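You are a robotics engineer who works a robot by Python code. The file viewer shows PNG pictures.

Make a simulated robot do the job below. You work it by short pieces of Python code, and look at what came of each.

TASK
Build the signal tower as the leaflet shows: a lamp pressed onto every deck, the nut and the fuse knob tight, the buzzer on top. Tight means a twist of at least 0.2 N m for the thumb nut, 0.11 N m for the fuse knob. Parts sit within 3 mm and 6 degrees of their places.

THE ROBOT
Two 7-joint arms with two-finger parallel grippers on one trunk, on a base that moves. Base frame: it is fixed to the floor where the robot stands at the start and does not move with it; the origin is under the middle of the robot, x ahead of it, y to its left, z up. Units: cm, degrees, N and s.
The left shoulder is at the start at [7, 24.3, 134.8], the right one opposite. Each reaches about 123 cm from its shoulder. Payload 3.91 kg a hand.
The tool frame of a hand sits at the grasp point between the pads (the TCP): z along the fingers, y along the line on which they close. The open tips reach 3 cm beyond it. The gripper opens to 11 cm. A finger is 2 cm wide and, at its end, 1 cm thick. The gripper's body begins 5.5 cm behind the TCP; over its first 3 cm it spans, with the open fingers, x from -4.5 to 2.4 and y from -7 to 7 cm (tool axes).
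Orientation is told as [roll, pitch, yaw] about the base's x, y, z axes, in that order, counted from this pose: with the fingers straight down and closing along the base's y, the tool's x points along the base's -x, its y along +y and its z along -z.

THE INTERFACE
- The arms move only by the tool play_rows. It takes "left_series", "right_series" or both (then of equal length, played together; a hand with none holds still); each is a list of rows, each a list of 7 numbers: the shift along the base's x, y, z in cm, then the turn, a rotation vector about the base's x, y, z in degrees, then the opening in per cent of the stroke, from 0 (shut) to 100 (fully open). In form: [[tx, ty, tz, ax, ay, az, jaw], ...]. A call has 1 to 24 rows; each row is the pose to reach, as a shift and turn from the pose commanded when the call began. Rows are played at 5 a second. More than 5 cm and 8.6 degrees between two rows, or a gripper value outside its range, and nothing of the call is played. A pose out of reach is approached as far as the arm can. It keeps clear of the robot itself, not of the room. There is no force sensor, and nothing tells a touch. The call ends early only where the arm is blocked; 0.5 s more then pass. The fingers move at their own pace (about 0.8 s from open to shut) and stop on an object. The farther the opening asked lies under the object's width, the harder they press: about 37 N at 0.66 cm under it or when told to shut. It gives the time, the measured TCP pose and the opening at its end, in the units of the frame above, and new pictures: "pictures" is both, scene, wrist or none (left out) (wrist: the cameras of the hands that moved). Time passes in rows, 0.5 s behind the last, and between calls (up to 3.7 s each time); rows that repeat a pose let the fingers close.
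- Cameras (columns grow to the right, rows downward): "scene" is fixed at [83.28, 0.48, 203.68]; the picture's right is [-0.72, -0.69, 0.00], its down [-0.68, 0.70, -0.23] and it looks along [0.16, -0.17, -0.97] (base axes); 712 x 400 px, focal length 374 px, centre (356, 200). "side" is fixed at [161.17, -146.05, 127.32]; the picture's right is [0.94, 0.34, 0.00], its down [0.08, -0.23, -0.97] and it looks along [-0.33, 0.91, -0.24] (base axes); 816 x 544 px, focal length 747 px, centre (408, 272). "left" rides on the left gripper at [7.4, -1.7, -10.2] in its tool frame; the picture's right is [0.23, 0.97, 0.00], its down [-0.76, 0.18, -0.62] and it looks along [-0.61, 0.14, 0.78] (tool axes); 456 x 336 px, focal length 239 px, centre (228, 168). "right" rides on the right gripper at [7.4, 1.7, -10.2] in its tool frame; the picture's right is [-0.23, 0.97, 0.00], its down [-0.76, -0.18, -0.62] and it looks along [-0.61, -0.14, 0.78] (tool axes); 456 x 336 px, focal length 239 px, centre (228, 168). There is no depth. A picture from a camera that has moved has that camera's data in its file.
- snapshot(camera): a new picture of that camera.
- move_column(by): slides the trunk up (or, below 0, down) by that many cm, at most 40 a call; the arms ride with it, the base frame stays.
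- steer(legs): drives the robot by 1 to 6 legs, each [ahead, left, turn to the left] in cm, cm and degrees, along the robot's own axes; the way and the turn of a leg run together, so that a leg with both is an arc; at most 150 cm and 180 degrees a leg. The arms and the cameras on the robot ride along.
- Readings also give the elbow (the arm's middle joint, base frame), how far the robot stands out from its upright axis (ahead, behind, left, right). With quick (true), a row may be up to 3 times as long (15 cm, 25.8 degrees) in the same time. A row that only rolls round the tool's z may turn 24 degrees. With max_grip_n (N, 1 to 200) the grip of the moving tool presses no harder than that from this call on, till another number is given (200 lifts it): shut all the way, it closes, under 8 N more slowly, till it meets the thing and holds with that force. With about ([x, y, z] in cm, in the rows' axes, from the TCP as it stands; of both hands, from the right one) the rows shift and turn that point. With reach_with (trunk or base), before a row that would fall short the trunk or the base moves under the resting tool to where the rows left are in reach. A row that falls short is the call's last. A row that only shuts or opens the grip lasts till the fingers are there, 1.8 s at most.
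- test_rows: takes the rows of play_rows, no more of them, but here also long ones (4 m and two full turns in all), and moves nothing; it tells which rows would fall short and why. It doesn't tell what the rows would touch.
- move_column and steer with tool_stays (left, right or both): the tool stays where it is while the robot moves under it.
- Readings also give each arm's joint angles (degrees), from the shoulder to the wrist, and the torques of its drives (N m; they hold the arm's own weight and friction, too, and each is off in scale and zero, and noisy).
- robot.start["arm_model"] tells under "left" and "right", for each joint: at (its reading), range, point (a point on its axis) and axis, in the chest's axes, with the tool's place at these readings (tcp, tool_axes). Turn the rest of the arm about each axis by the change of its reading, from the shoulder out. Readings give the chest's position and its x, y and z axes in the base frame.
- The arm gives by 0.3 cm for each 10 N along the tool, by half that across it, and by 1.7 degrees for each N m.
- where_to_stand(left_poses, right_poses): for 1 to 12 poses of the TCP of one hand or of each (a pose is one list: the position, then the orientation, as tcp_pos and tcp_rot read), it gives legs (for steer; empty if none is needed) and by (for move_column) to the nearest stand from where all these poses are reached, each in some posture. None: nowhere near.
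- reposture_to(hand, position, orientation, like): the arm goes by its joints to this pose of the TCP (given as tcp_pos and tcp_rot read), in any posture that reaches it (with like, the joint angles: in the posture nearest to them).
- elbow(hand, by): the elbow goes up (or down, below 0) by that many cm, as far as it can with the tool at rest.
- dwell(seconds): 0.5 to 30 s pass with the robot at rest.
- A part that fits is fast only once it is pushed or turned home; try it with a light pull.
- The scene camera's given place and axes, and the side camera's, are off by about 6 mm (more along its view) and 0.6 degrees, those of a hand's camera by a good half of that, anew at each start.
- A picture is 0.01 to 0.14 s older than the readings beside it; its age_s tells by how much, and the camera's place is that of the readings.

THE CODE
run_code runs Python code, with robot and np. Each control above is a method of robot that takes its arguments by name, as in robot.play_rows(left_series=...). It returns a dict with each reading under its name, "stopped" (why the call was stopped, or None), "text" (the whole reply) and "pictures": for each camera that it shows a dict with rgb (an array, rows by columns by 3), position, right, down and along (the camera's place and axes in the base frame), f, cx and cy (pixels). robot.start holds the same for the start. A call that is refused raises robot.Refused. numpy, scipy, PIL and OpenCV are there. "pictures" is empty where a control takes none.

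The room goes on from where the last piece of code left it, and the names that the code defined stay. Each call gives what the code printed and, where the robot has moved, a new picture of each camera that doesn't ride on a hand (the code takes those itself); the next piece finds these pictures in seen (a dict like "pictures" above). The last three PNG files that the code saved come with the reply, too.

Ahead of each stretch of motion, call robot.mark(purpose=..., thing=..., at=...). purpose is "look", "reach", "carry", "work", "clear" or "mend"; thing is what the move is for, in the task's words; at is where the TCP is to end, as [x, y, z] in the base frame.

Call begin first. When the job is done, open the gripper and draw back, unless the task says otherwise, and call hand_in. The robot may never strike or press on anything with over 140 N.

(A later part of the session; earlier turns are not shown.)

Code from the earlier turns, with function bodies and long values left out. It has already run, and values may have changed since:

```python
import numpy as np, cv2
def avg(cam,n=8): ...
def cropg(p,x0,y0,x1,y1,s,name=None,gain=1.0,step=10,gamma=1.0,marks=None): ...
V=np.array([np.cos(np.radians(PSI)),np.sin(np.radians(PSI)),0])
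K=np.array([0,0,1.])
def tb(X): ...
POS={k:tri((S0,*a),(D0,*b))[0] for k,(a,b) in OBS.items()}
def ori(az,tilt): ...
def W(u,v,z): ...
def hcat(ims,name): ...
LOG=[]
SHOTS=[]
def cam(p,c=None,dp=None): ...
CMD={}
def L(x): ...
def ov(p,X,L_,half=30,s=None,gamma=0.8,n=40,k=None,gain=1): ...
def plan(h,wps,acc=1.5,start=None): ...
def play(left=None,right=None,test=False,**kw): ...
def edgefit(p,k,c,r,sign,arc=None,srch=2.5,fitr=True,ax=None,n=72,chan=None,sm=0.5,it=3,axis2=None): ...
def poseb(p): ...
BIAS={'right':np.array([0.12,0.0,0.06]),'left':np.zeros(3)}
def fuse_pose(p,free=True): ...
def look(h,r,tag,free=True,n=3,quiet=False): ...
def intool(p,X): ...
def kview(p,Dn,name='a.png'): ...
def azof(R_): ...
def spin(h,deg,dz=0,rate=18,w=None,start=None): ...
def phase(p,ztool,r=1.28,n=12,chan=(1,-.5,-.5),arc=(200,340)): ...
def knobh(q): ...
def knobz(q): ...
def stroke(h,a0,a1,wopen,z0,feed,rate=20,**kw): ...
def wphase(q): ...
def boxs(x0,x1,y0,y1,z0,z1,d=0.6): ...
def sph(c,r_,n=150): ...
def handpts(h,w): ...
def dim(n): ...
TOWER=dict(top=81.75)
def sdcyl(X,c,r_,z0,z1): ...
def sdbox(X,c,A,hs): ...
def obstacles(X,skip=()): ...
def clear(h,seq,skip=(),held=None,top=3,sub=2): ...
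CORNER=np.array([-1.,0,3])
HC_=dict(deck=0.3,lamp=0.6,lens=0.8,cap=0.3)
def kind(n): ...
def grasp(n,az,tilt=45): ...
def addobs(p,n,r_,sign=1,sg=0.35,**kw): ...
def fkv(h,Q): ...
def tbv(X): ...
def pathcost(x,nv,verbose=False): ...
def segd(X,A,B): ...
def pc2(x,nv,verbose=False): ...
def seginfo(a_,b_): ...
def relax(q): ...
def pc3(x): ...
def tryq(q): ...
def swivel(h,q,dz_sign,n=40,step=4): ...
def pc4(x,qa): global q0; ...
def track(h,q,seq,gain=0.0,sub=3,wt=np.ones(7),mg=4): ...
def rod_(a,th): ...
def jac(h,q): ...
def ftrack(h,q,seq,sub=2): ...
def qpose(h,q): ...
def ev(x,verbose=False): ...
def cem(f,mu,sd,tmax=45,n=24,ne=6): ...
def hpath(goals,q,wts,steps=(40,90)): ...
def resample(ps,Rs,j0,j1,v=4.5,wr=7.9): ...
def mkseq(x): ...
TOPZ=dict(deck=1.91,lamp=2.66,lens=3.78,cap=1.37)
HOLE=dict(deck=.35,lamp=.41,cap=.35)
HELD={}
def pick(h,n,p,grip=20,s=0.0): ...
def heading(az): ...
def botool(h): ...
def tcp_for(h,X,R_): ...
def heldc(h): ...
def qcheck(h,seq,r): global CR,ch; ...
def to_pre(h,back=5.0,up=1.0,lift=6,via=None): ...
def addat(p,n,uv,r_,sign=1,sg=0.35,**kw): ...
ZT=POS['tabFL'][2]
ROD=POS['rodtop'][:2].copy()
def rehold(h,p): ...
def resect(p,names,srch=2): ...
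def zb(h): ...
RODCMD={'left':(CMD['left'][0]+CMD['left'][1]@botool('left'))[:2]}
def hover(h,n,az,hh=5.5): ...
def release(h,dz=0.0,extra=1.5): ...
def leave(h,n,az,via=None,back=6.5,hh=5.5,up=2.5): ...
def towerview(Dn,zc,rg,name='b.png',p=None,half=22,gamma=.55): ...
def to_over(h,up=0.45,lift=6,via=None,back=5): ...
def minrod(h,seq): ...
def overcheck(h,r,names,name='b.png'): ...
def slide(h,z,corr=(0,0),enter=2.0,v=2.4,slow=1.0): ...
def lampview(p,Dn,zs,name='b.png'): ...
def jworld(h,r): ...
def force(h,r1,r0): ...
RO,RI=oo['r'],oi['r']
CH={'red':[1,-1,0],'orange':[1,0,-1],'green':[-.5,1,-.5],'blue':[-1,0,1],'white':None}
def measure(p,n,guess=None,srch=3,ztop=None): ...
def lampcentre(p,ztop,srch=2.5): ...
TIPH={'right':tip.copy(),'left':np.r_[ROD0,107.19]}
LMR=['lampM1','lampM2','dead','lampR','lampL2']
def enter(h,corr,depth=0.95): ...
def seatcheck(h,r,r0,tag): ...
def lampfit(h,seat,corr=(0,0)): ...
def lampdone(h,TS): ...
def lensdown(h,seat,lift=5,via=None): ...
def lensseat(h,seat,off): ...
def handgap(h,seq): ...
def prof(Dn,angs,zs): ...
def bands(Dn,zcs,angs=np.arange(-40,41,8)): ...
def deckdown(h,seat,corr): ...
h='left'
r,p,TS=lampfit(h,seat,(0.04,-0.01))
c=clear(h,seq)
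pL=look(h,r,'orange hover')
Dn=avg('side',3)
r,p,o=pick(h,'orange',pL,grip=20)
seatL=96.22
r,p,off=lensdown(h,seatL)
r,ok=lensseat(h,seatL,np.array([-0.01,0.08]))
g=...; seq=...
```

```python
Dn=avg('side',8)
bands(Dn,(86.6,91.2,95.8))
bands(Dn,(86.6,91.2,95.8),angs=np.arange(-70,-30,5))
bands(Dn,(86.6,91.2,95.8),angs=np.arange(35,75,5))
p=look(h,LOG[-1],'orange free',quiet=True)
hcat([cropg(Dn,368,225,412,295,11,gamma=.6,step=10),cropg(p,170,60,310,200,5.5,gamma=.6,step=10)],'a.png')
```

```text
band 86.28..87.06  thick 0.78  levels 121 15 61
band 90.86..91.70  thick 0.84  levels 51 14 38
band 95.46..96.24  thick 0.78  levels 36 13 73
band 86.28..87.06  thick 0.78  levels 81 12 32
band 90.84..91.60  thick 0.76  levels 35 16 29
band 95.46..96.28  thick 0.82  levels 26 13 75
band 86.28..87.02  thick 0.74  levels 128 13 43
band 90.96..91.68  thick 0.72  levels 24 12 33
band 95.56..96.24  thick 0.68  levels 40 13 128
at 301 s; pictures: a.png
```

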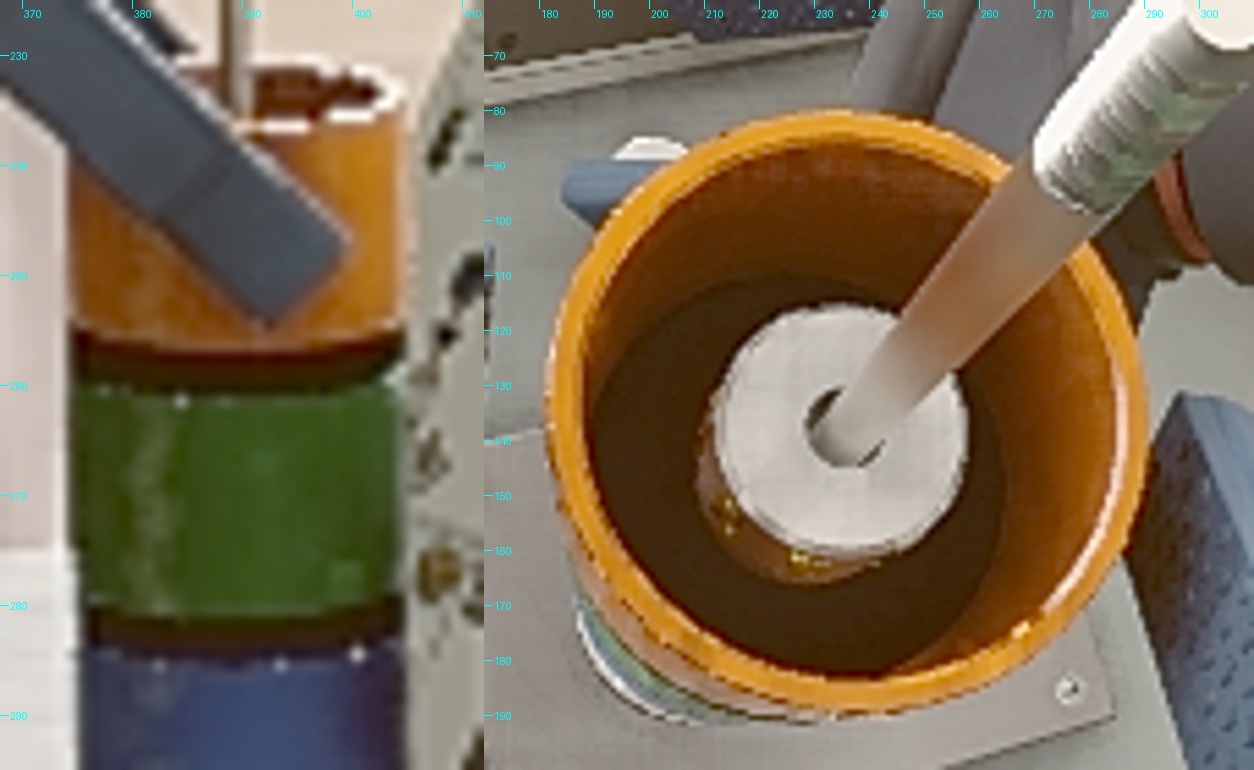

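```python
TOWER['top']=100.08
seq,g=leave(h,'deckL3',-5,via=[dict(p=W(-38,2,98),R=ori(-14,45),b=9)])
c=clear(h,seq);print(c,qcheck(h,seq,r));assert c[0][1][0]>0.7
robot.mark(purpose='reach',thing='deck',at=L(g))
r=play(left=seq)
assert not r['stopped']
pL=look(h,r,'deckL3 hover')
r,p,o=pick(h,'deckL3',pL,grip=20)
hcat([ov(p,o['c'],[(.35,o['c'][2]),(2.85,ZT+.9)],70,n=36,s=5,gamma=.6),cropg(pL,0,0,456,336,2,gamma=.8,step=50)],'a.png')
seq=to_over(h,up=0.5,lift=5,via=[dict(p=W(-39,5,98),R=ori(-14,45),b=10)])
c=clear(h,seq,held=heldc(h),skip=('rod','table'));print(c,'rod',minrod(h,seq),qcheck(h,seq,r),handgap(h,seq))
```

```text
[('tower', (0.93, 0)), ('rod', (3.41, 0)), ('deckL3', (3.92, 19))] 20 rows end q [  55.   48.  -87.   74.   30.  -26. -123.] margin [112.  63.  60.  10. 133.  43.  49.] |J6|min 26 dq 7 elbow [-62. -22. 122.]
left t=306.1 stop=None cmd uv=[-42.48  31.04] z=84.50 read-cmd=[ 0.01 -0.07  0.03] rot=[-0.17 -0.04 -0.14] w=7.66 q=[  54.   50.  -86.   76.   28.  -26. -121.] tau=[46.5, 15.71, 10.03, 2.91, -0.73, -0.32, 0.11] elbow=[-63. -23.],123 chest z=144.72
   campose-cmd=[-0.25 -0.01 -0.  ] (uv [-0.19 -0.16]) rot=[-0.22 -0.01  0.  ]
seen deckL3 [-42.31  32.41] map [-42.38  32.43] r 0.34 rms 0.12
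[('leaflet', (5.47, 0)), ('prop', (6.1, 4)), ('wall', (7.21, 1))]
left t=308.9 stop=None cmd uv=[-42.39  31.06] z=79.00 read-cmd=[ 0.02 -0.09  0.09] rot=[-0.25  0.32 -0.03] w=5.69 q=[  51.   46.  -86.   70.   26.  -23. -120.] tau=[46.82, 16.19, 9.67, 3.05, -0.48, -0.37, -0.01] elbow=[-60. -22.],120 chest z=144.71
   campose-cmd=[-0.13  0.03  0.02] (uv [-0.12 -0.06]) rot=[-0.25  0.22 -0.15]
in tool [0.12 0.01 1.78] rel corner (fwd,left,up) [-0.07 -0.01  1.66] uv [233.52 141.18] rms 0.14
[('leaflet', (4.73, 4)), ('wall', (6.15, 1)), ('prop', (6.93, 0))] rod 1.39 22 rows end q [  57.   40.  -84.  133.   20.  -77. -112.] margin [113.  63.  60.   5. 135.  36.  50.] |J6|min 23 dq 8 elbow [-56. -17. 121.] 9.3
at 309 s; pictures: scene, side, a.png
```

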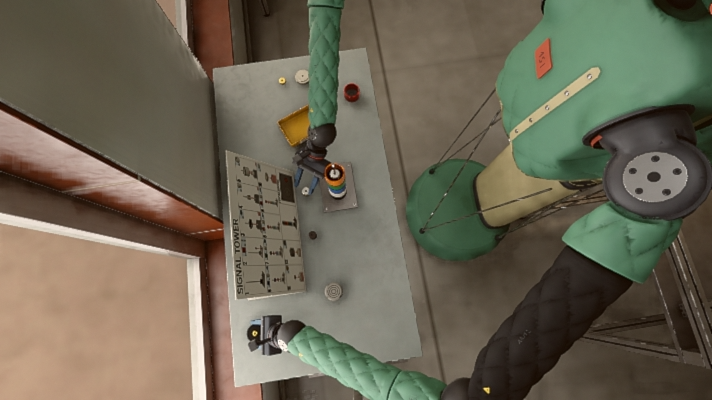

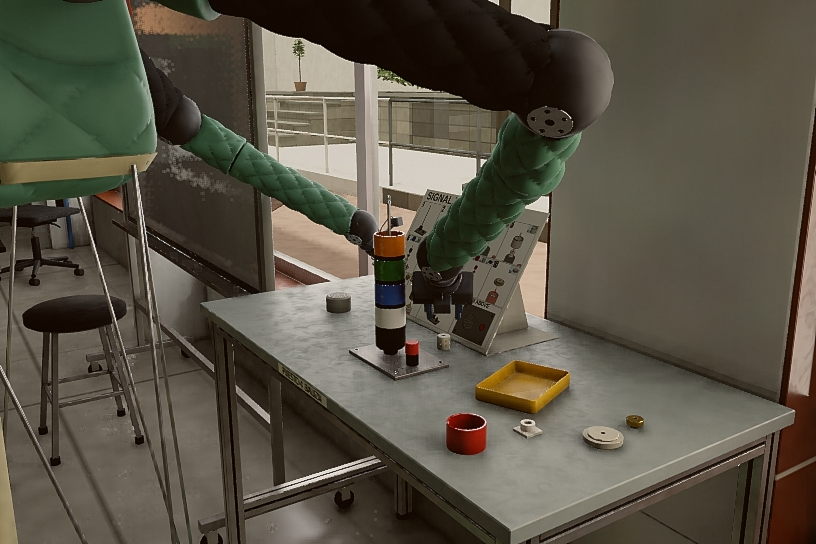

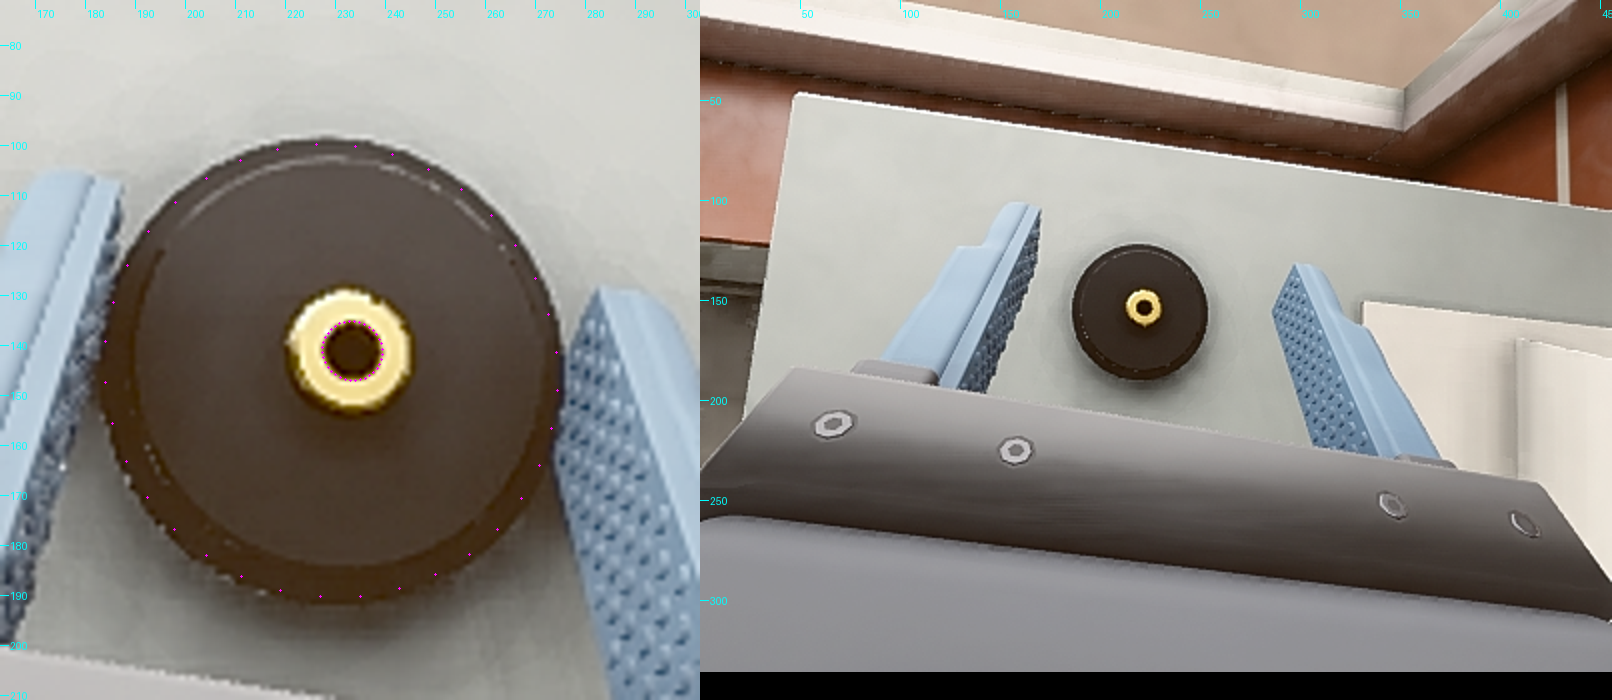

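```python
idx=[i for i,s in enumerate(SHOTS) if s['tag'].startswith('deck') and s['tag'].endswith('grip')]
for i in idx:
    p_=SHOTS[i];n=p_['tag'].split()[0];n=n if n in POS else 'deckL1'
    o_=measure(p_,n,np.r_[POS[n][:2],ZT+TOPZ['deck']])
    far=edgefit(p_,cam(p_),np.r_[o_['c'][:2],ZT+.95],2.88,1,arc=[(40,140),(235,305)],srch=3,n=180)
    br=edgefit(p_,cam(p_),o_['c'],.72,-1,srch=2.5,n=90)
    print(i,p_['tag'],'w',p_['w'],'outline r %.3f'%far['r'],'rms %.2f'%far['rms'],'c-off',(tb(far['c'])-tb(o_['c'])),'brass r %.3f'%br['r'],'dist %.2f'%np.linalg.norm(np.array(cam(p_)[0] if isinstance(cam(p_),(tuple,list)) else p_['position'])-far['c']))
```

```text
30 deckL1 grip w 5.57 outline r 2.942 rms 0.19 c-off [ 0. -0.] brass r 0.652 dist 15.14
49 deckR1 grip w 5.63 outline r 2.911 rms 0.16 c-off [-0. -0.] brass r 0.669 dist 15.28
66 deckL2 grip w 5.43 outline r 2.923 rms 0.14 c-off [-0.01 -0.02] brass r 0.656 dist 15.15
83 deckR2 grip w 5.65 outline r 2.914 rms 0.13 c-off [-0. -0.] brass r 0.650 dist 15.01
101 deckL3 grip w 5.69 outline r 2.916 rms 0.14 c-off [ 0.01 -0.  ] brass r 0.666 dist 15.05
at 309 s; pictures: none, as the robot has not moved
```

```python
seat=99.85
robot.mark(purpose='carry',thing='deck',at=L(tcp_for(h,np.r_[ROD,seat],ori(-25,45))))
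r=play(left=seq)
p,bb=overcheck(h,r,['cap','nut','dead','lampM2'])
print(tb(TIPH[h])-tb(bb))
```

```text
left t=314.5 stop=None cmd uv=[-0.54 -1.24] z=110.73 read-cmd=[-0.01 -0.11  0.  ] rot=[-0.3  -0.04  0.22] w=5.69 q=[  56.   40.  -83.  134.   19.  -78. -112.] tau=[38.42, 5.78, 8.7, 7.03, -1.09, -0.25, -0.12] elbow=[-56. -17.],121 chest z=144.79
   campose-cmd=[-0.18 -0.12 -0.14] (uv [-0.07 -0.21]) rot=[-0.24 -0.02  0.14]
held uv now [233.49 141.08] at grip [233.52 141.18] rms 0.13 w 5.69
resect 2 [ 0.07  0.    0.03 -0.01 -0.02  0.03] [-0.  -0.3  0.1  0.1]
bottom by pose [ 0.03 -0.1 ] by landmarks [ 0.08 -0.06] 107.65 side px [388.65 189.68] rod [388.96 195.48]
[-0.08  0.06]
at 314 s; pictures: scene, side, b.png
```

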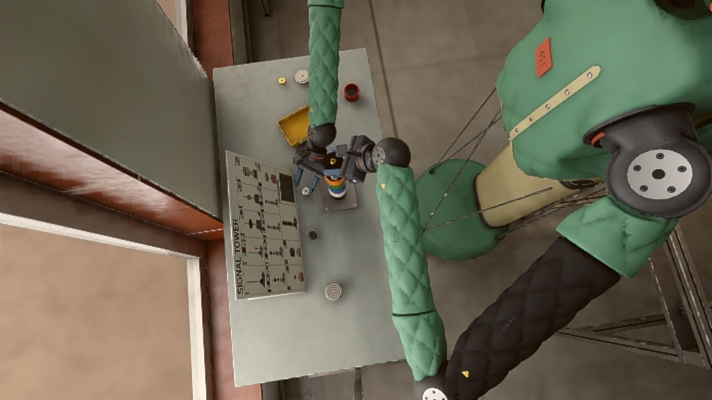

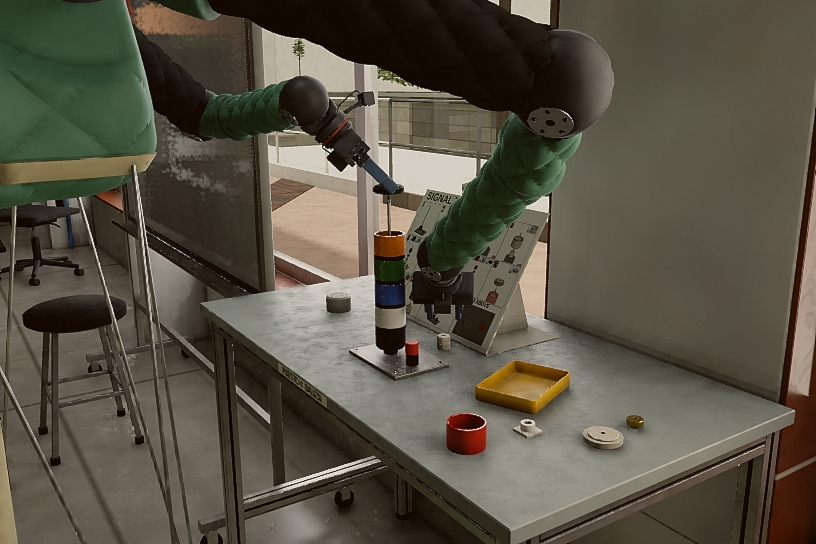

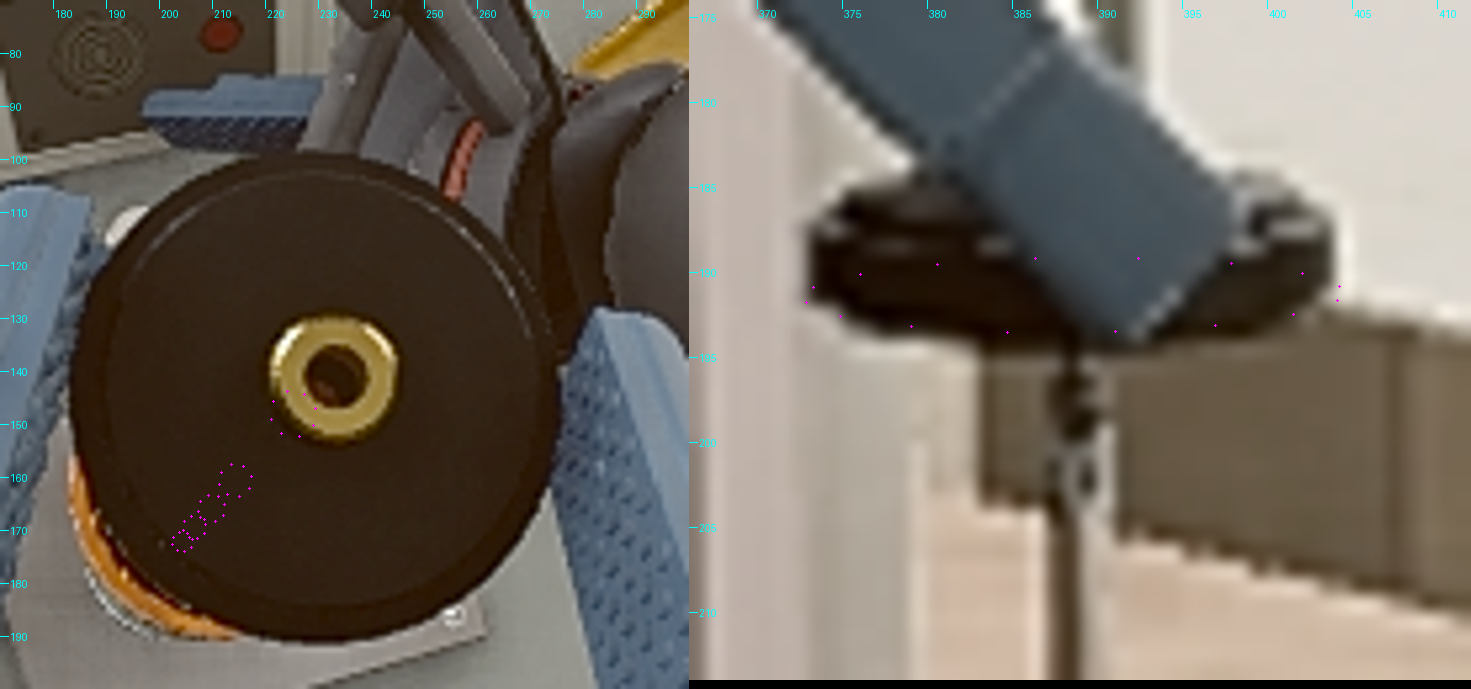

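```python
r,z=deckdown(h,seat,(-0.05,0.08))
```

```text
left t=315.6 stop=None cmd uv=[-0.59 -1.16] z=109.78 read-cmd=[ 0.03 -0.1  -0.16] rot=[-0.36 -0.08  0.25] w=5.69 q=[  55.   41.  -83.  134.   18.  -77. -112.] tau=[40.33, 5.87, 9.04, 7.72, -0.96, -0.71, -0.07] elbow=[-56. -18.],120 chest z=144.78
   campose-cmd=[-0.14  0.03  0.01] (uv [-0.13 -0.07]) rot=[-0.33 -0.09  0.19]
held uv now [233.59 141.07] at grip [233.52 141.18] rms 0.16 w 5.69
held back by -0.10 force [ 2.28  1.43 -2.29] ok
left t=317.3 stop=None cmd uv=[-0.59 -1.16] z=103.40 read-cmd=[ 0.01 -0.05  0.08] rot=[-0.36 -0.08  0.25] w=5.69 q=[  51.   40.  -86.  130.   12.  -72. -111.] tau=[38.84, 7.49, 8.51, 7.67, -1.17, -0.59, 0.0] elbow=[-56. -19.],118 chest z=144.79
   campose-cmd=[-0.13 -0.03  0.11] (uv [-0.09 -0.1 ]) rot=[-0.35  0.02  0.22]
part bottom 100.41 shift px [ 0.15 -0.09] force [0. 0. 0.]
left t=318.1 stop=None cmd uv=[-0.59 -1.16] z=102.63 read-cmd=[-0.12 -0.08  0.35] rot=[-0.13 -0.07  0.16] w=5.69 q=[  51.   40.  -86.  130.   12.  -72. -111.] tau=[34.92, 8.75, 5.84, 6.46, 0.05, -0.99, 0.17] elbow=[-56. -20.],117 chest z=144.68
   campose-cmd=[-0.11 -0.09  0.34] (uv [-0.04 -0.14]) rot=[-0.04 -0.22  0.17]
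part bottom 99.90 shift px [ 0.14 -0.09] force [1.22 2.41 5.58]
at 318 s; pictures: scene, side, a.png
```

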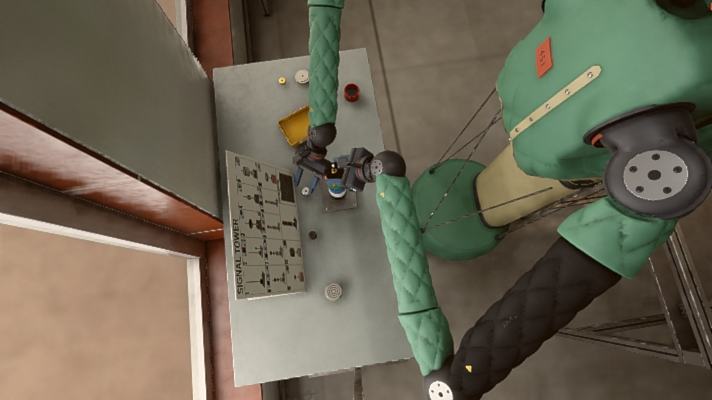

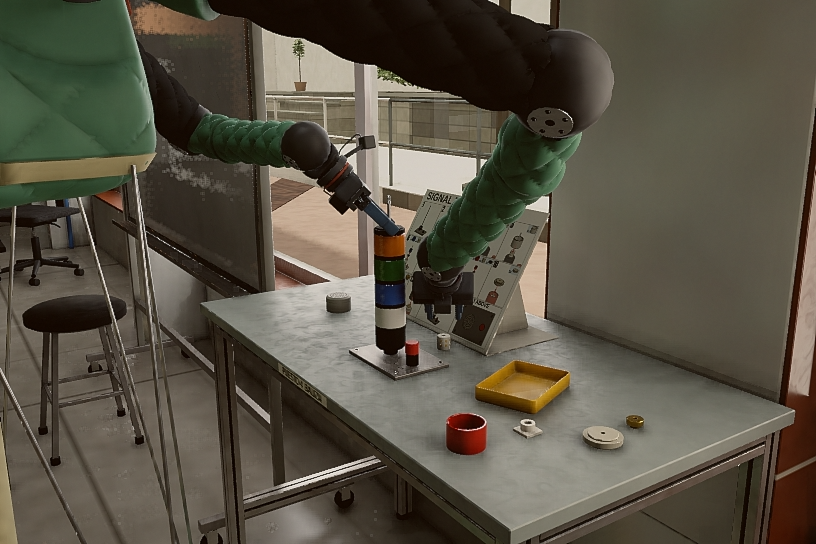

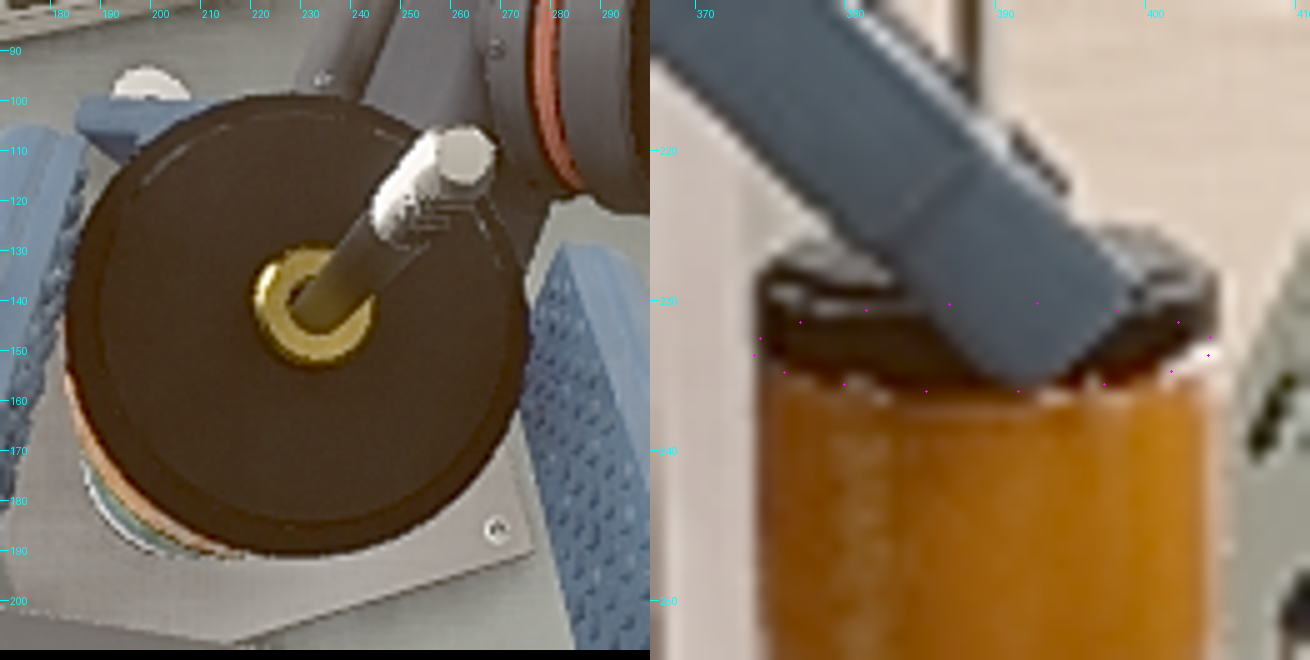

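```python
print(HC_,TOPZ,HOLE,CH,CORNER,RO,RI)
print({n:(tb(POS[n]),round(POS[n][2]-ZT,2)) for n in('buzzer','nut','cap','red','lampM2')})
```

```text
{'deck': 0.25, 'lamp': 0.6, 'lens': 0.8, 'cap': 0.27} {'deck': 1.91, 'lamp': 2.66, 'lens': 3.78, 'cap': 1.37} {'deck': 0.35, 'lamp': 0.41, 'cap': 0.35} {'red': [1, -1, 0], 'orange': [1, 0, -1], 'green': [-0.5, 1, -0.5], 'blue': [-1, 0, 1], 'white': None} [-1.  0.  3.] 2.9030694078507655 2.5894387008244397
{'buzzer': (array([-32.94,   5.78]), np.float64(3.52)), 'nut': (array([46.67, 15.34]), np.float64(1.35)), 'cap': (array([47.48,  7.55]), np.float64(1.35)), 'red': (array([37.59, -9.94]), np.float64(3.76)), 'lampM2': (array([ 2.  , 11.04]), np.float64(2.65))}
at 318 s; pictures: none, as the robot has not moved
```

```python
h='left';t,Rt=CMD[h];HELD.pop(h);TOWER['top']=99.87+0.95
robot.mark(purpose='clear',thing='deck',at=L(t-heading(-25)*6.5+K*2.5))
r=play(left=[(t+K*0.25,Rt,0.),(t+K*0.3,Rt,7.4/.11)])
seq,g=leave(h,'buzzer',-15,via=[dict(p=W(-15,-6,101),b=6)])
c=clear(h,seq);print(c,qcheck(h,seq,r),handgap(h,seq));assert c[0][1][0]>0.7
robot.mark(purpose='reach',thing='buzzer',at=L(g))
r=play(left=seq)
assert not r['stopped']
pL=look('left',r,'buzzer hover');pR=look('right',r,'lampM2 hover')
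oR=measure(pR,'lampM2');print(tb(oR['c']),tb(POS['lampM2']),oR['rms'])
Dn=avg('side',6);bands(Dn,(86.6,91.2,95.8))
hcat([ov(pL,POS['buzzer'],[(2.9,ZT+3.5),(2.9,ZT)],70,n=36,s=5,gamma=.8),cropg(Dn,366,190,412,290,7,gamma=.6,step=10)],'a.png')
```

```text
[('tower', (0.86, 0)), ('buzzer', (2.95, 13)), ('rod', (3.34, 0))] 14 rows end q [  41.   63.  -86.  110.    2.  -36. -104.] margin [107.  63.  59.   8. 151.  41.  60.] |J6|min 36 dq 6 elbow [-71. -35. 124.] 5.3
left t=322.7 stop=None cmd uv=[-33.28   4.43] z=85.05 read-cmd=[ 0.14 -0.03 -0.07] rot=[-0.23  0.07 -0.24] w=7.62 q=[  41.   64.  -86.  111.    1.  -37. -104.] tau=[32.09, 21.61, 7.66, 6.24, -0.69, -0.62, -0.03] elbow=[-71. -36.],124 chest z=144.75
   campose-cmd=[ 0.05  0.02 -0.07] (uv [0.03 0.05]) rot=[-0.18  0.1  -0.26]
right t=322.7 stop=None cmd uv=[ 3.02 10.11] z=84.83 read-cmd=[ 0.12 -0.09  0.02] rot=[-0.19 -0.05  0.2 ] w=4.41 q=[  70.   35. -117.  100.   12.  -22. -114.] tau=[45.01, 6.57, 12.9, 5.58, -0.01, 0.37, -0.05] elbow=[ 53. -11.],127 chest z=144.75
   campose-cmd=[ 0.1  -0.06  0.08] (uv [0.12 0.02]) rot=[-0.31 -0.07  0.23]
[ 1.96 11.01] [ 2.   11.04] 0.12070002151973734
band 86.28..87.06  thick 0.78  levels 125 14 65
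band 90.94..91.68  thick 0.74  levels 55 14 40
band 95.48..96.24  thick 0.76  levels 40 12 109
at 323 s; pictures: scene, side, a.png
```

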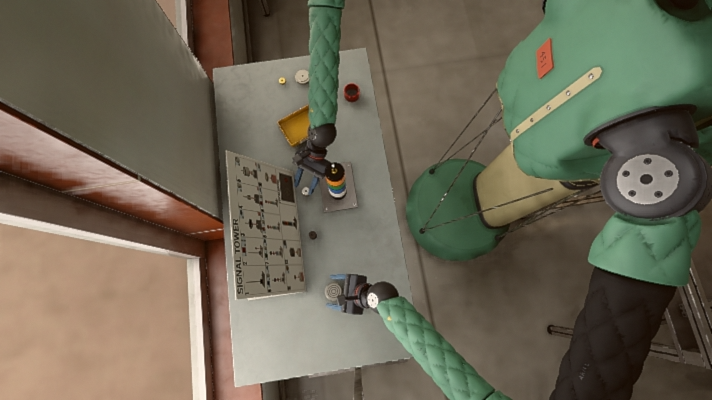

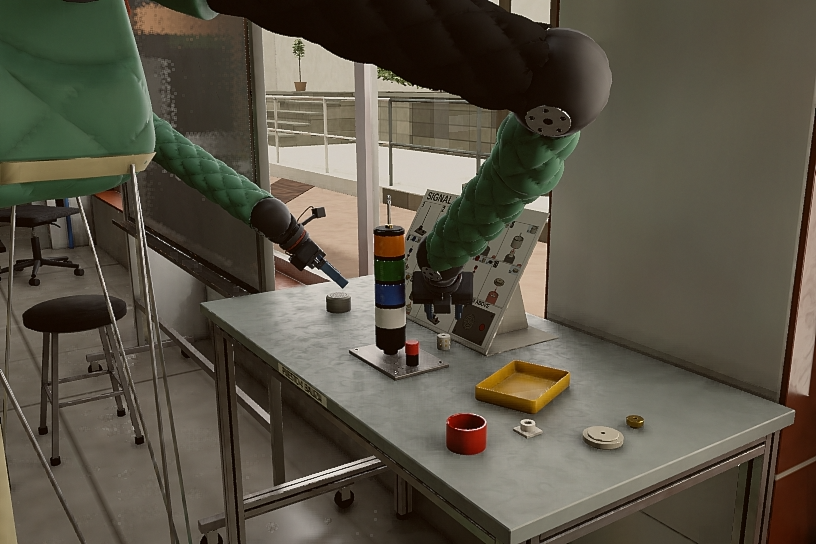

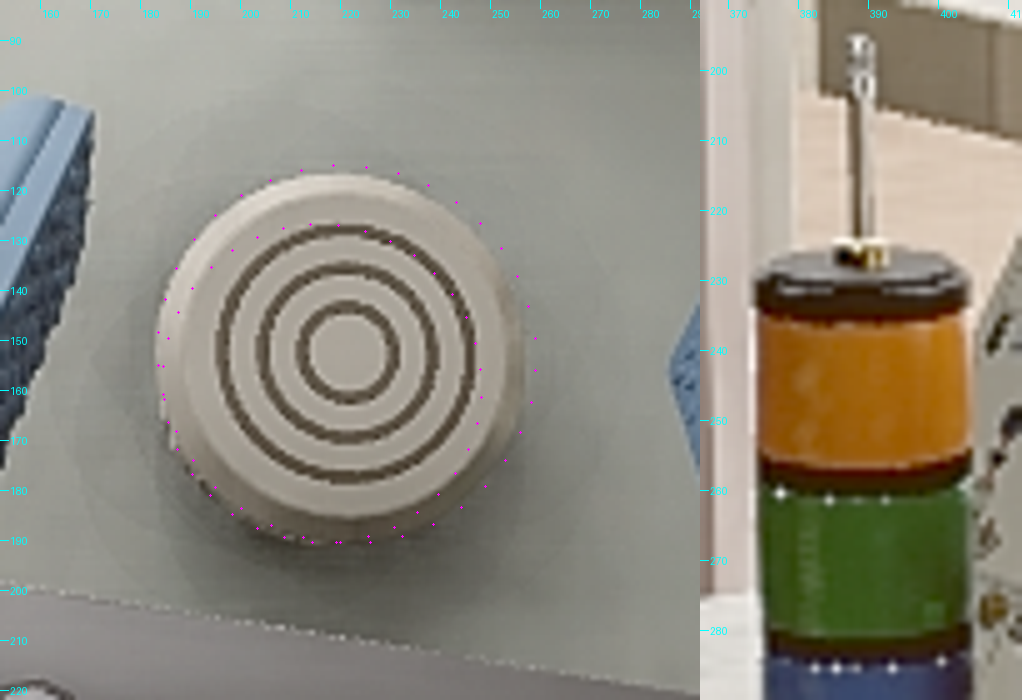

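```python
h='right'
robot.mark(purpose='reach',thing='lamp',at=L(grasp('lampM2',53)[0]))
r,p,o=pick(h,'lampM2',pR,grip=30)
Dn=avg('side',3)
hcat([ov(p,o['c'],[(.41,o['c'][2]),(1.25,o['c'][2])],60,n=36,s=5,gamma=.8),cropg(Dn,380,280,500,380,6,gamma=.6,step=20)],'a.png')
t,Rt=CMD[h];R_=ori(20,45);ov_=tcp_for(h,np.r_[RODCMD[h],POS['rodtop'][2]+.55-BIAS[h][2]],R_)
seq=plan(h,[dict(p=t+K*1.0,v=1.0),dict(p=t+K*5+V*0.1,b=3,v=3),dict(p=W(9,9,92),b=5),dict(p=W(10.5,0,104),R=ori(36,45),b=6),dict(p=ov_-heading(20)*5+K*1.2,R=R_,b=3.5),dict(p=ov_+K*.8,v=2.5,b=.6),dict(p=ov_,v=.6)])
print(clear(h,seq,held=heldc(h),skip=('rod','table','plate'),top=5),'rod',minrod(h,seq),qcheck(h,seq,r))
for s in seq: print(tb(s[0]),round(s[0][2],1),round(azof(s[1])),clear(h,[s],held=heldc(h),skip=('table',),top=2))
```

```text
seen lampM2 [ 1.96 11.01] map [ 2.   11.04] r 0.40 rms 0.12
[('leaflet', (1.32, 4)), ('tower', (1.37, 1)), ('prop', (1.44, 4))]
right t=325.2 stop=None cmd uv=[ 2.98 10.12] z=79.33 read-cmd=[ 0.09 -0.05  0.09] rot=[-0.19 -0.05  0.2 ] w=2.41 q=[  64.   34. -115.   95.    8.  -20. -113.] tau=[44.91, 7.34, 12.35, 5.64, 0.33, 0.46, -0.05] elbow=[ 52. -12.],123 chest z=144.75
   campose-cmd=[ 0.22 -0.05  0.03] (uv [0.21 0.09]) rot=[-0.08 -0.05  0.3 ]
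in tool [ 0.54 -0.01  1.63] rel corner (fwd,left,up) [0.12 0.01 2.06] uv [230.56 143.52] rms 0.12
[('tower', (1.37, 0)), ('knob', (2.01, 0)), ('leaflet', (2.05, 0)), ('prop', (2.17, 0)), ('tray', (9.4, 0))] rod 1.36 15 rows end q [  78.   37. -106.  133.   21.  -75.  -90.] margin [ 92.  56.  26.   6. 142.  37.  57.] |J6|min 19 dq 11 elbow [ 54. -10. 135.]
[ 2.98 10.12] 80.2 53 [('tower', (1.37, 0)), ('knob', (2.19, 0))]
[ 2.98 10.15] 81.7 53 [('tower', (1.4, 0)), ('leaflet', (2.97, 0))]
[ 3.35 10.13] 84.4 53 [('tower', (1.61, 0)), ('rod', (4.09, 0))]
[5.47 9.71] 87.5 53 [('tower', (2.6, 0)), ('rod', (5.08, 0))]
[7.97 8.77] 91.2 53 [('tower', (4.12, 0)), ('rod', (6.6, 0))]
[9.34 6.71] 95.0 49 [('tower', (4.5, 0)), ('rod', (6.98, 0))]
[9.83 4.01] 98.7 44 [('tower', (4.84, 0)), ('rod', (7.05, 0))]
[9.82 1.28] 102.3 38 [('tower', (3.78, 0)), ('rod', (6.26, 0))]
[ 8.41 -1.31] 105.8 32 [('tower', (3.71, 0)), ('rod', (4.61, 0))]
[ 5.8  -3.54] 108.8 27 [('rod', (2.89, 0)), ('tower', (4.73, 0))]
[ 3.37 -5.3 ] 111.2 22 [('rod', (3.18, 0)), ('tower', (6.97, 0))]
[ 1.61 -4.28] 112.1 20 [('rod', (1.98, 0)), ('tower', (7.88, 0))]
[ 0.85 -2.22] 112.0 20 [('rod', (1.25, 0)), ('tower', (7.72, 0))]
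[ 0.58 -1.5 ] 111.6 20 [('rod', (1.29, 0)), ('tower', (7.38, 0))]
[ 0.58 -1.49] 111.1 20 [('rod', (1.0, 0)), ('tower', (6.85, 0))]
at 325 s; pictures: scene, side, a.png
```

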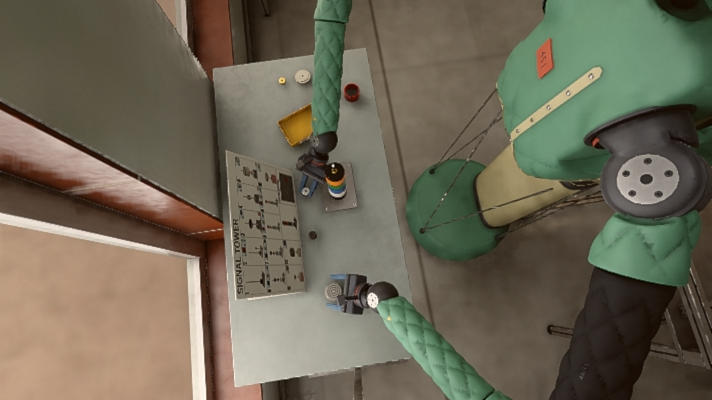

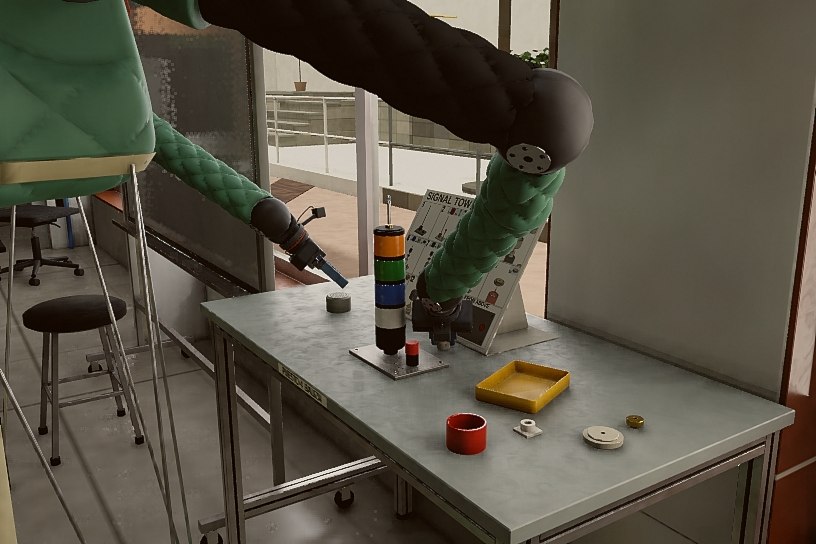

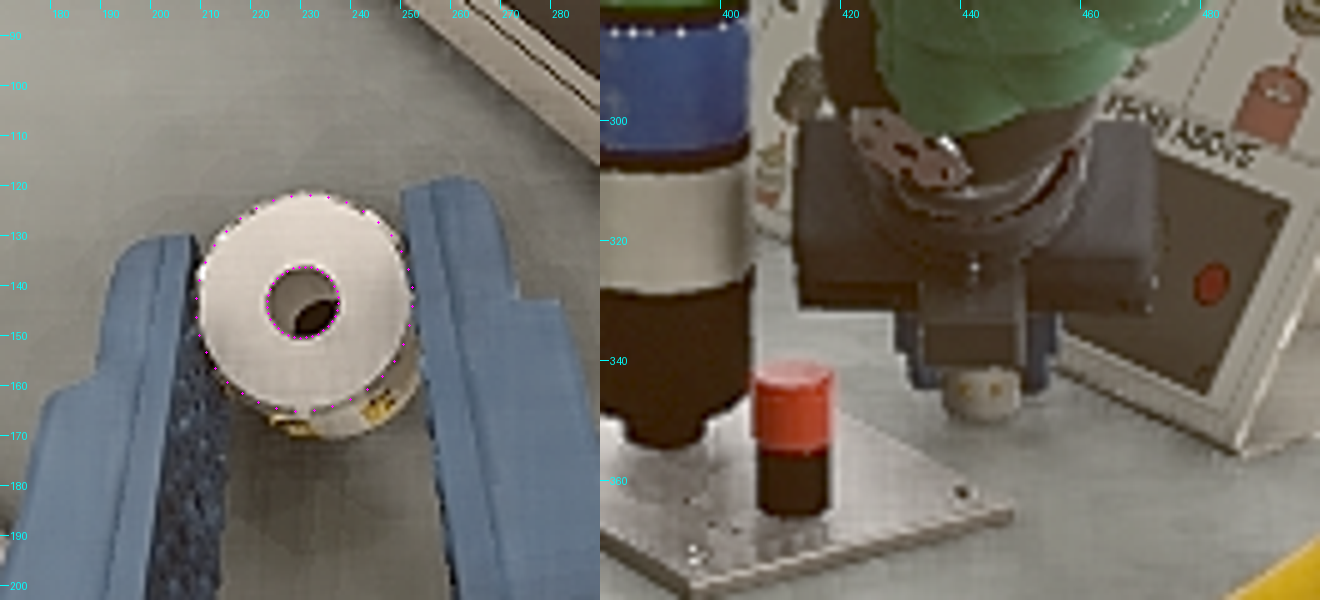

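```python
seat=101.15
robot.mark(purpose='carry',thing='lamp',at=L(tcp_for(h,np.r_[ROD,seat],ori(20,45))))
r=play(right=seq)
p,bb=overcheck(h,r,LMR+['buzzer'][:0])
print(tb(TIPH[h])-tb(bb))
```

```text
right t=328.5 stop=None cmd uv=[ 0.58 -1.49] z=111.10 read-cmd=[-0.15 -0.11  0.07] rot=[ 0.07 -0.1   0.23] w=2.4 q=[  78.   37. -105.  134.   20.  -77.  -90.] tau=[41.39, 3.09, 13.63, 7.69, -0.3, 0.12, -0.2] elbow=[54. -9.],134 chest z=144.8
   campose-cmd=[ 0.13 -0.11  0.06] (uv [ 0.17 -0.  ]) rot=[ 0.09 -0.1   0.24]
held uv now [230.58 143.49] at grip [230.56 143.52] rms 0.14 w 2.4
resect 1 [-0.04  0.    0.01  0.    0.01  0.  ] [-0.1  0. ]
bottom by pose [ 0.12 -0.05] by landmarks [ 0.09 -0.07] 107.74 side px [388.61 189.21] rod [388.96 195.48]
[-0.03  0.09]
at 329 s; pictures: scene, side, b.png
```

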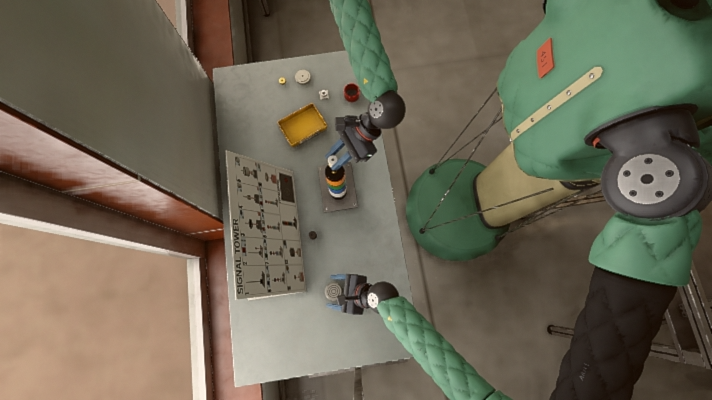

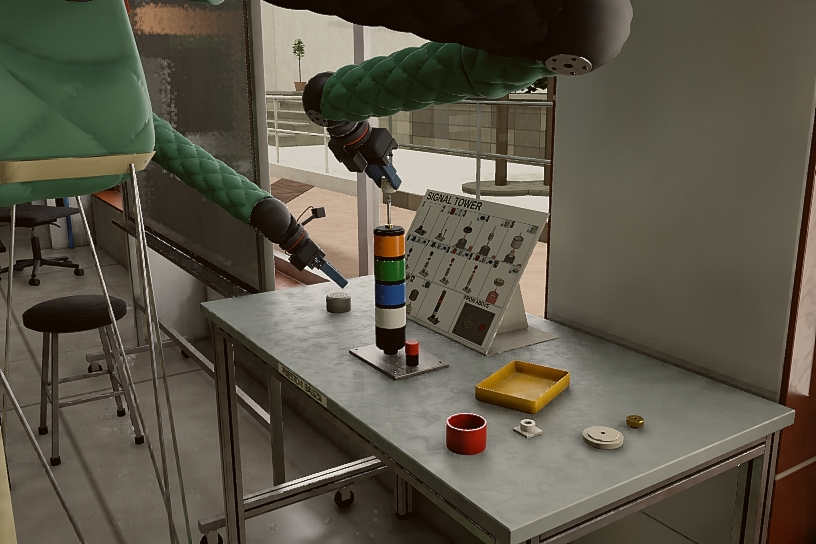

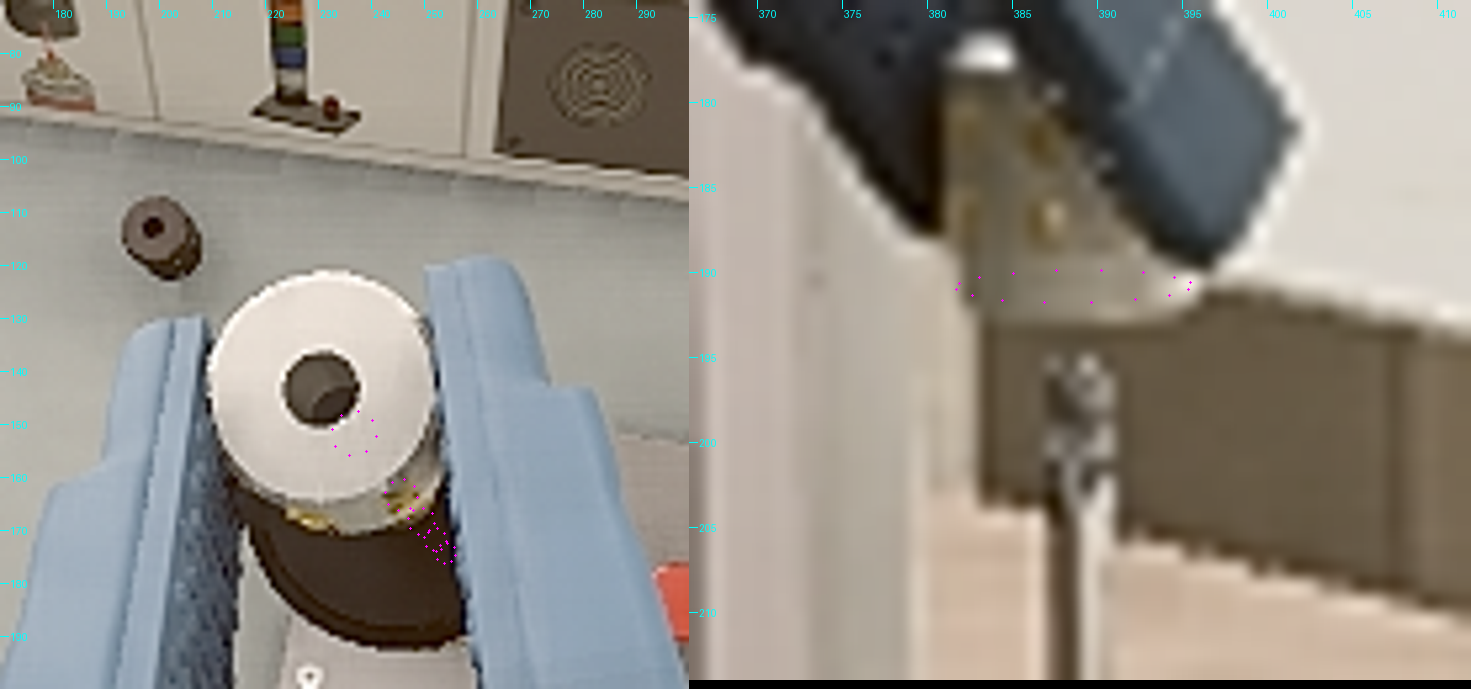

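```python
r,p,TS=lampfit(h,seat,(-0.04,0.07))
```

```text
right t=331.4 stop=None cmd uv=[ 0.51 -1.33] z=103.68 read-cmd=[ 0.02 -0.16  0.84] rot=[ 0.44 -0.28  0.16] w=2.4 q=[  73.   36. -109.  130.   13.  -74.  -89.] tau=[27.73, 6.94, 1.31, 3.3, 2.67, 0.24, -0.23] elbow=[ 54. -10.],130 chest z=144.82
   campose-cmd=[ 0.   -0.2   0.87] (uv [ 0.12 -0.16]) rot=[ 0.5  -0.31  0.16]
right t=332.4 stop=None cmd uv=[ 0.54 -1.42] z=105.10 read-cmd=[ 0.07 -0.04  0.02] rot=[ 0.1  -0.03  0.2 ] w=2.4 q=[  73.   36. -108.  131.   14.  -74.  -89.] tau=[40.52, 5.88, 13.3, 6.63, -0.48, -0.22, 0.01] elbow=[ 54. -10.],131 chest z=144.93
   campose-cmd=[0.1  0.02 0.12] (uv [0.06 0.08]) rot=[ 0.14 -0.04  0.31]
lamp bottom pressed 101.12 pulled 101.74 press force [ 0.34  2.79 22.44]
at 332 s; pictures: scene, side, b.png
```

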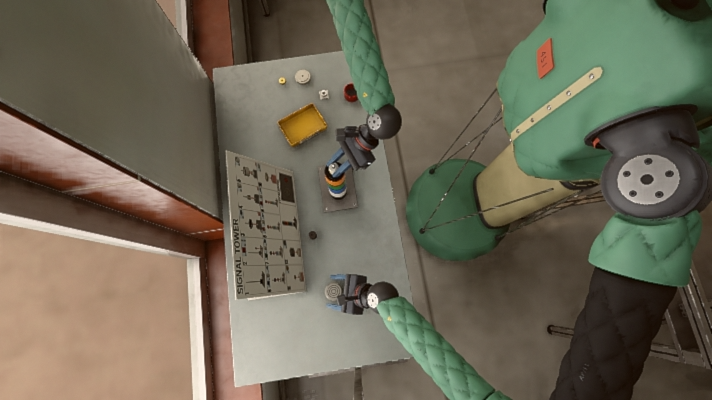

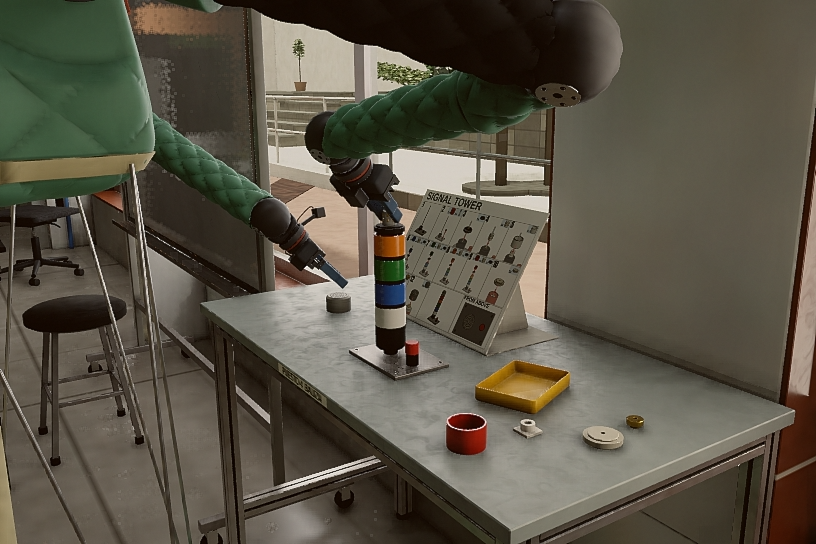

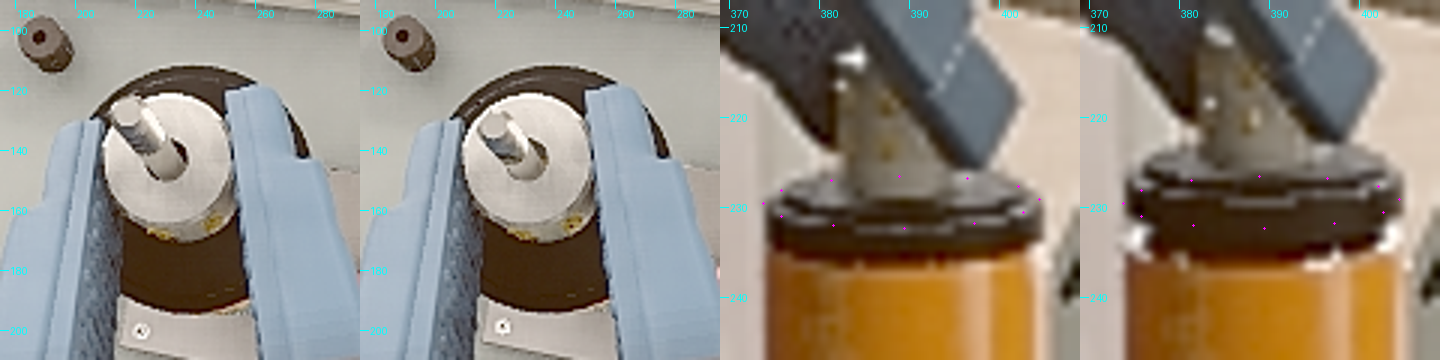

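```python
r=lampdone(h,TS-K*0.03)
TOWER['top']=99.87+0.95
seq,g=leave(h,'red',10,back=5.5,via=[dict(p=W(14,-9,102),w=5.5,b=6)])
c=clear(h,seq);print(c,qcheck(h,seq,r),clear(h,[(g,ori(10,45),7.4/.11)],skip=('red','table')));assert c[0][1][0]>0.3
robot.mark(purpose='reach',thing='red lens',at=L(g))
r=play(right=seq)
pR=look(h,r,'red hover');o=measure(pR,'red');print(tb(o['c']),tb(POS['red']),o['rms'],o['n'])
Dn=avg('side',3)
hcat([ov(pR,o['c'],[(RO,o['c'][2])],80,n=36,s=4,gamma=.7),cropg(Dn,360,185,420,305,5.33,gamma=.6,step=20)],'a.png')
```

```text
[('tower', (0.83, 0)), ('rod', (1.76, 0)), ('red', (2.63, 13))] 14 rows end q [  57.   71. -120.  122.  -23.  -46.  -73.] margin [ 97.  60.  27.   6. 141.  39.  83.] |J6|min 46 dq 5 elbow [ 74. -37. 133.] [('stand', (6.4, 0)), ('tray', (12.06, 0)), ('cap', (13.36, 0))]
right t=337.6 stop=None cmd uv=[ 37.74 -11.41] z=85.03 read-cmd=[-0.04  0.06  0.04] rot=[0.06 0.13 0.24] w=7.65 q=[  58.   72. -120.  123.  -23.  -47.  -73.] tau=[23.5, 20.69, 7.56, 9.55, -0.09, -0.35, -0.09] elbow=[ 75. -38.],132 chest z=144.78
   campose-cmd=[0.1  0.05 0.09] (uv [0.05 0.1 ]) rot=[-0.04  0.02  0.36]
[37.51 -9.87] [37.59 -9.94] 0.0995516416593424 68
at 338 s; pictures: scene, side, a.png
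```

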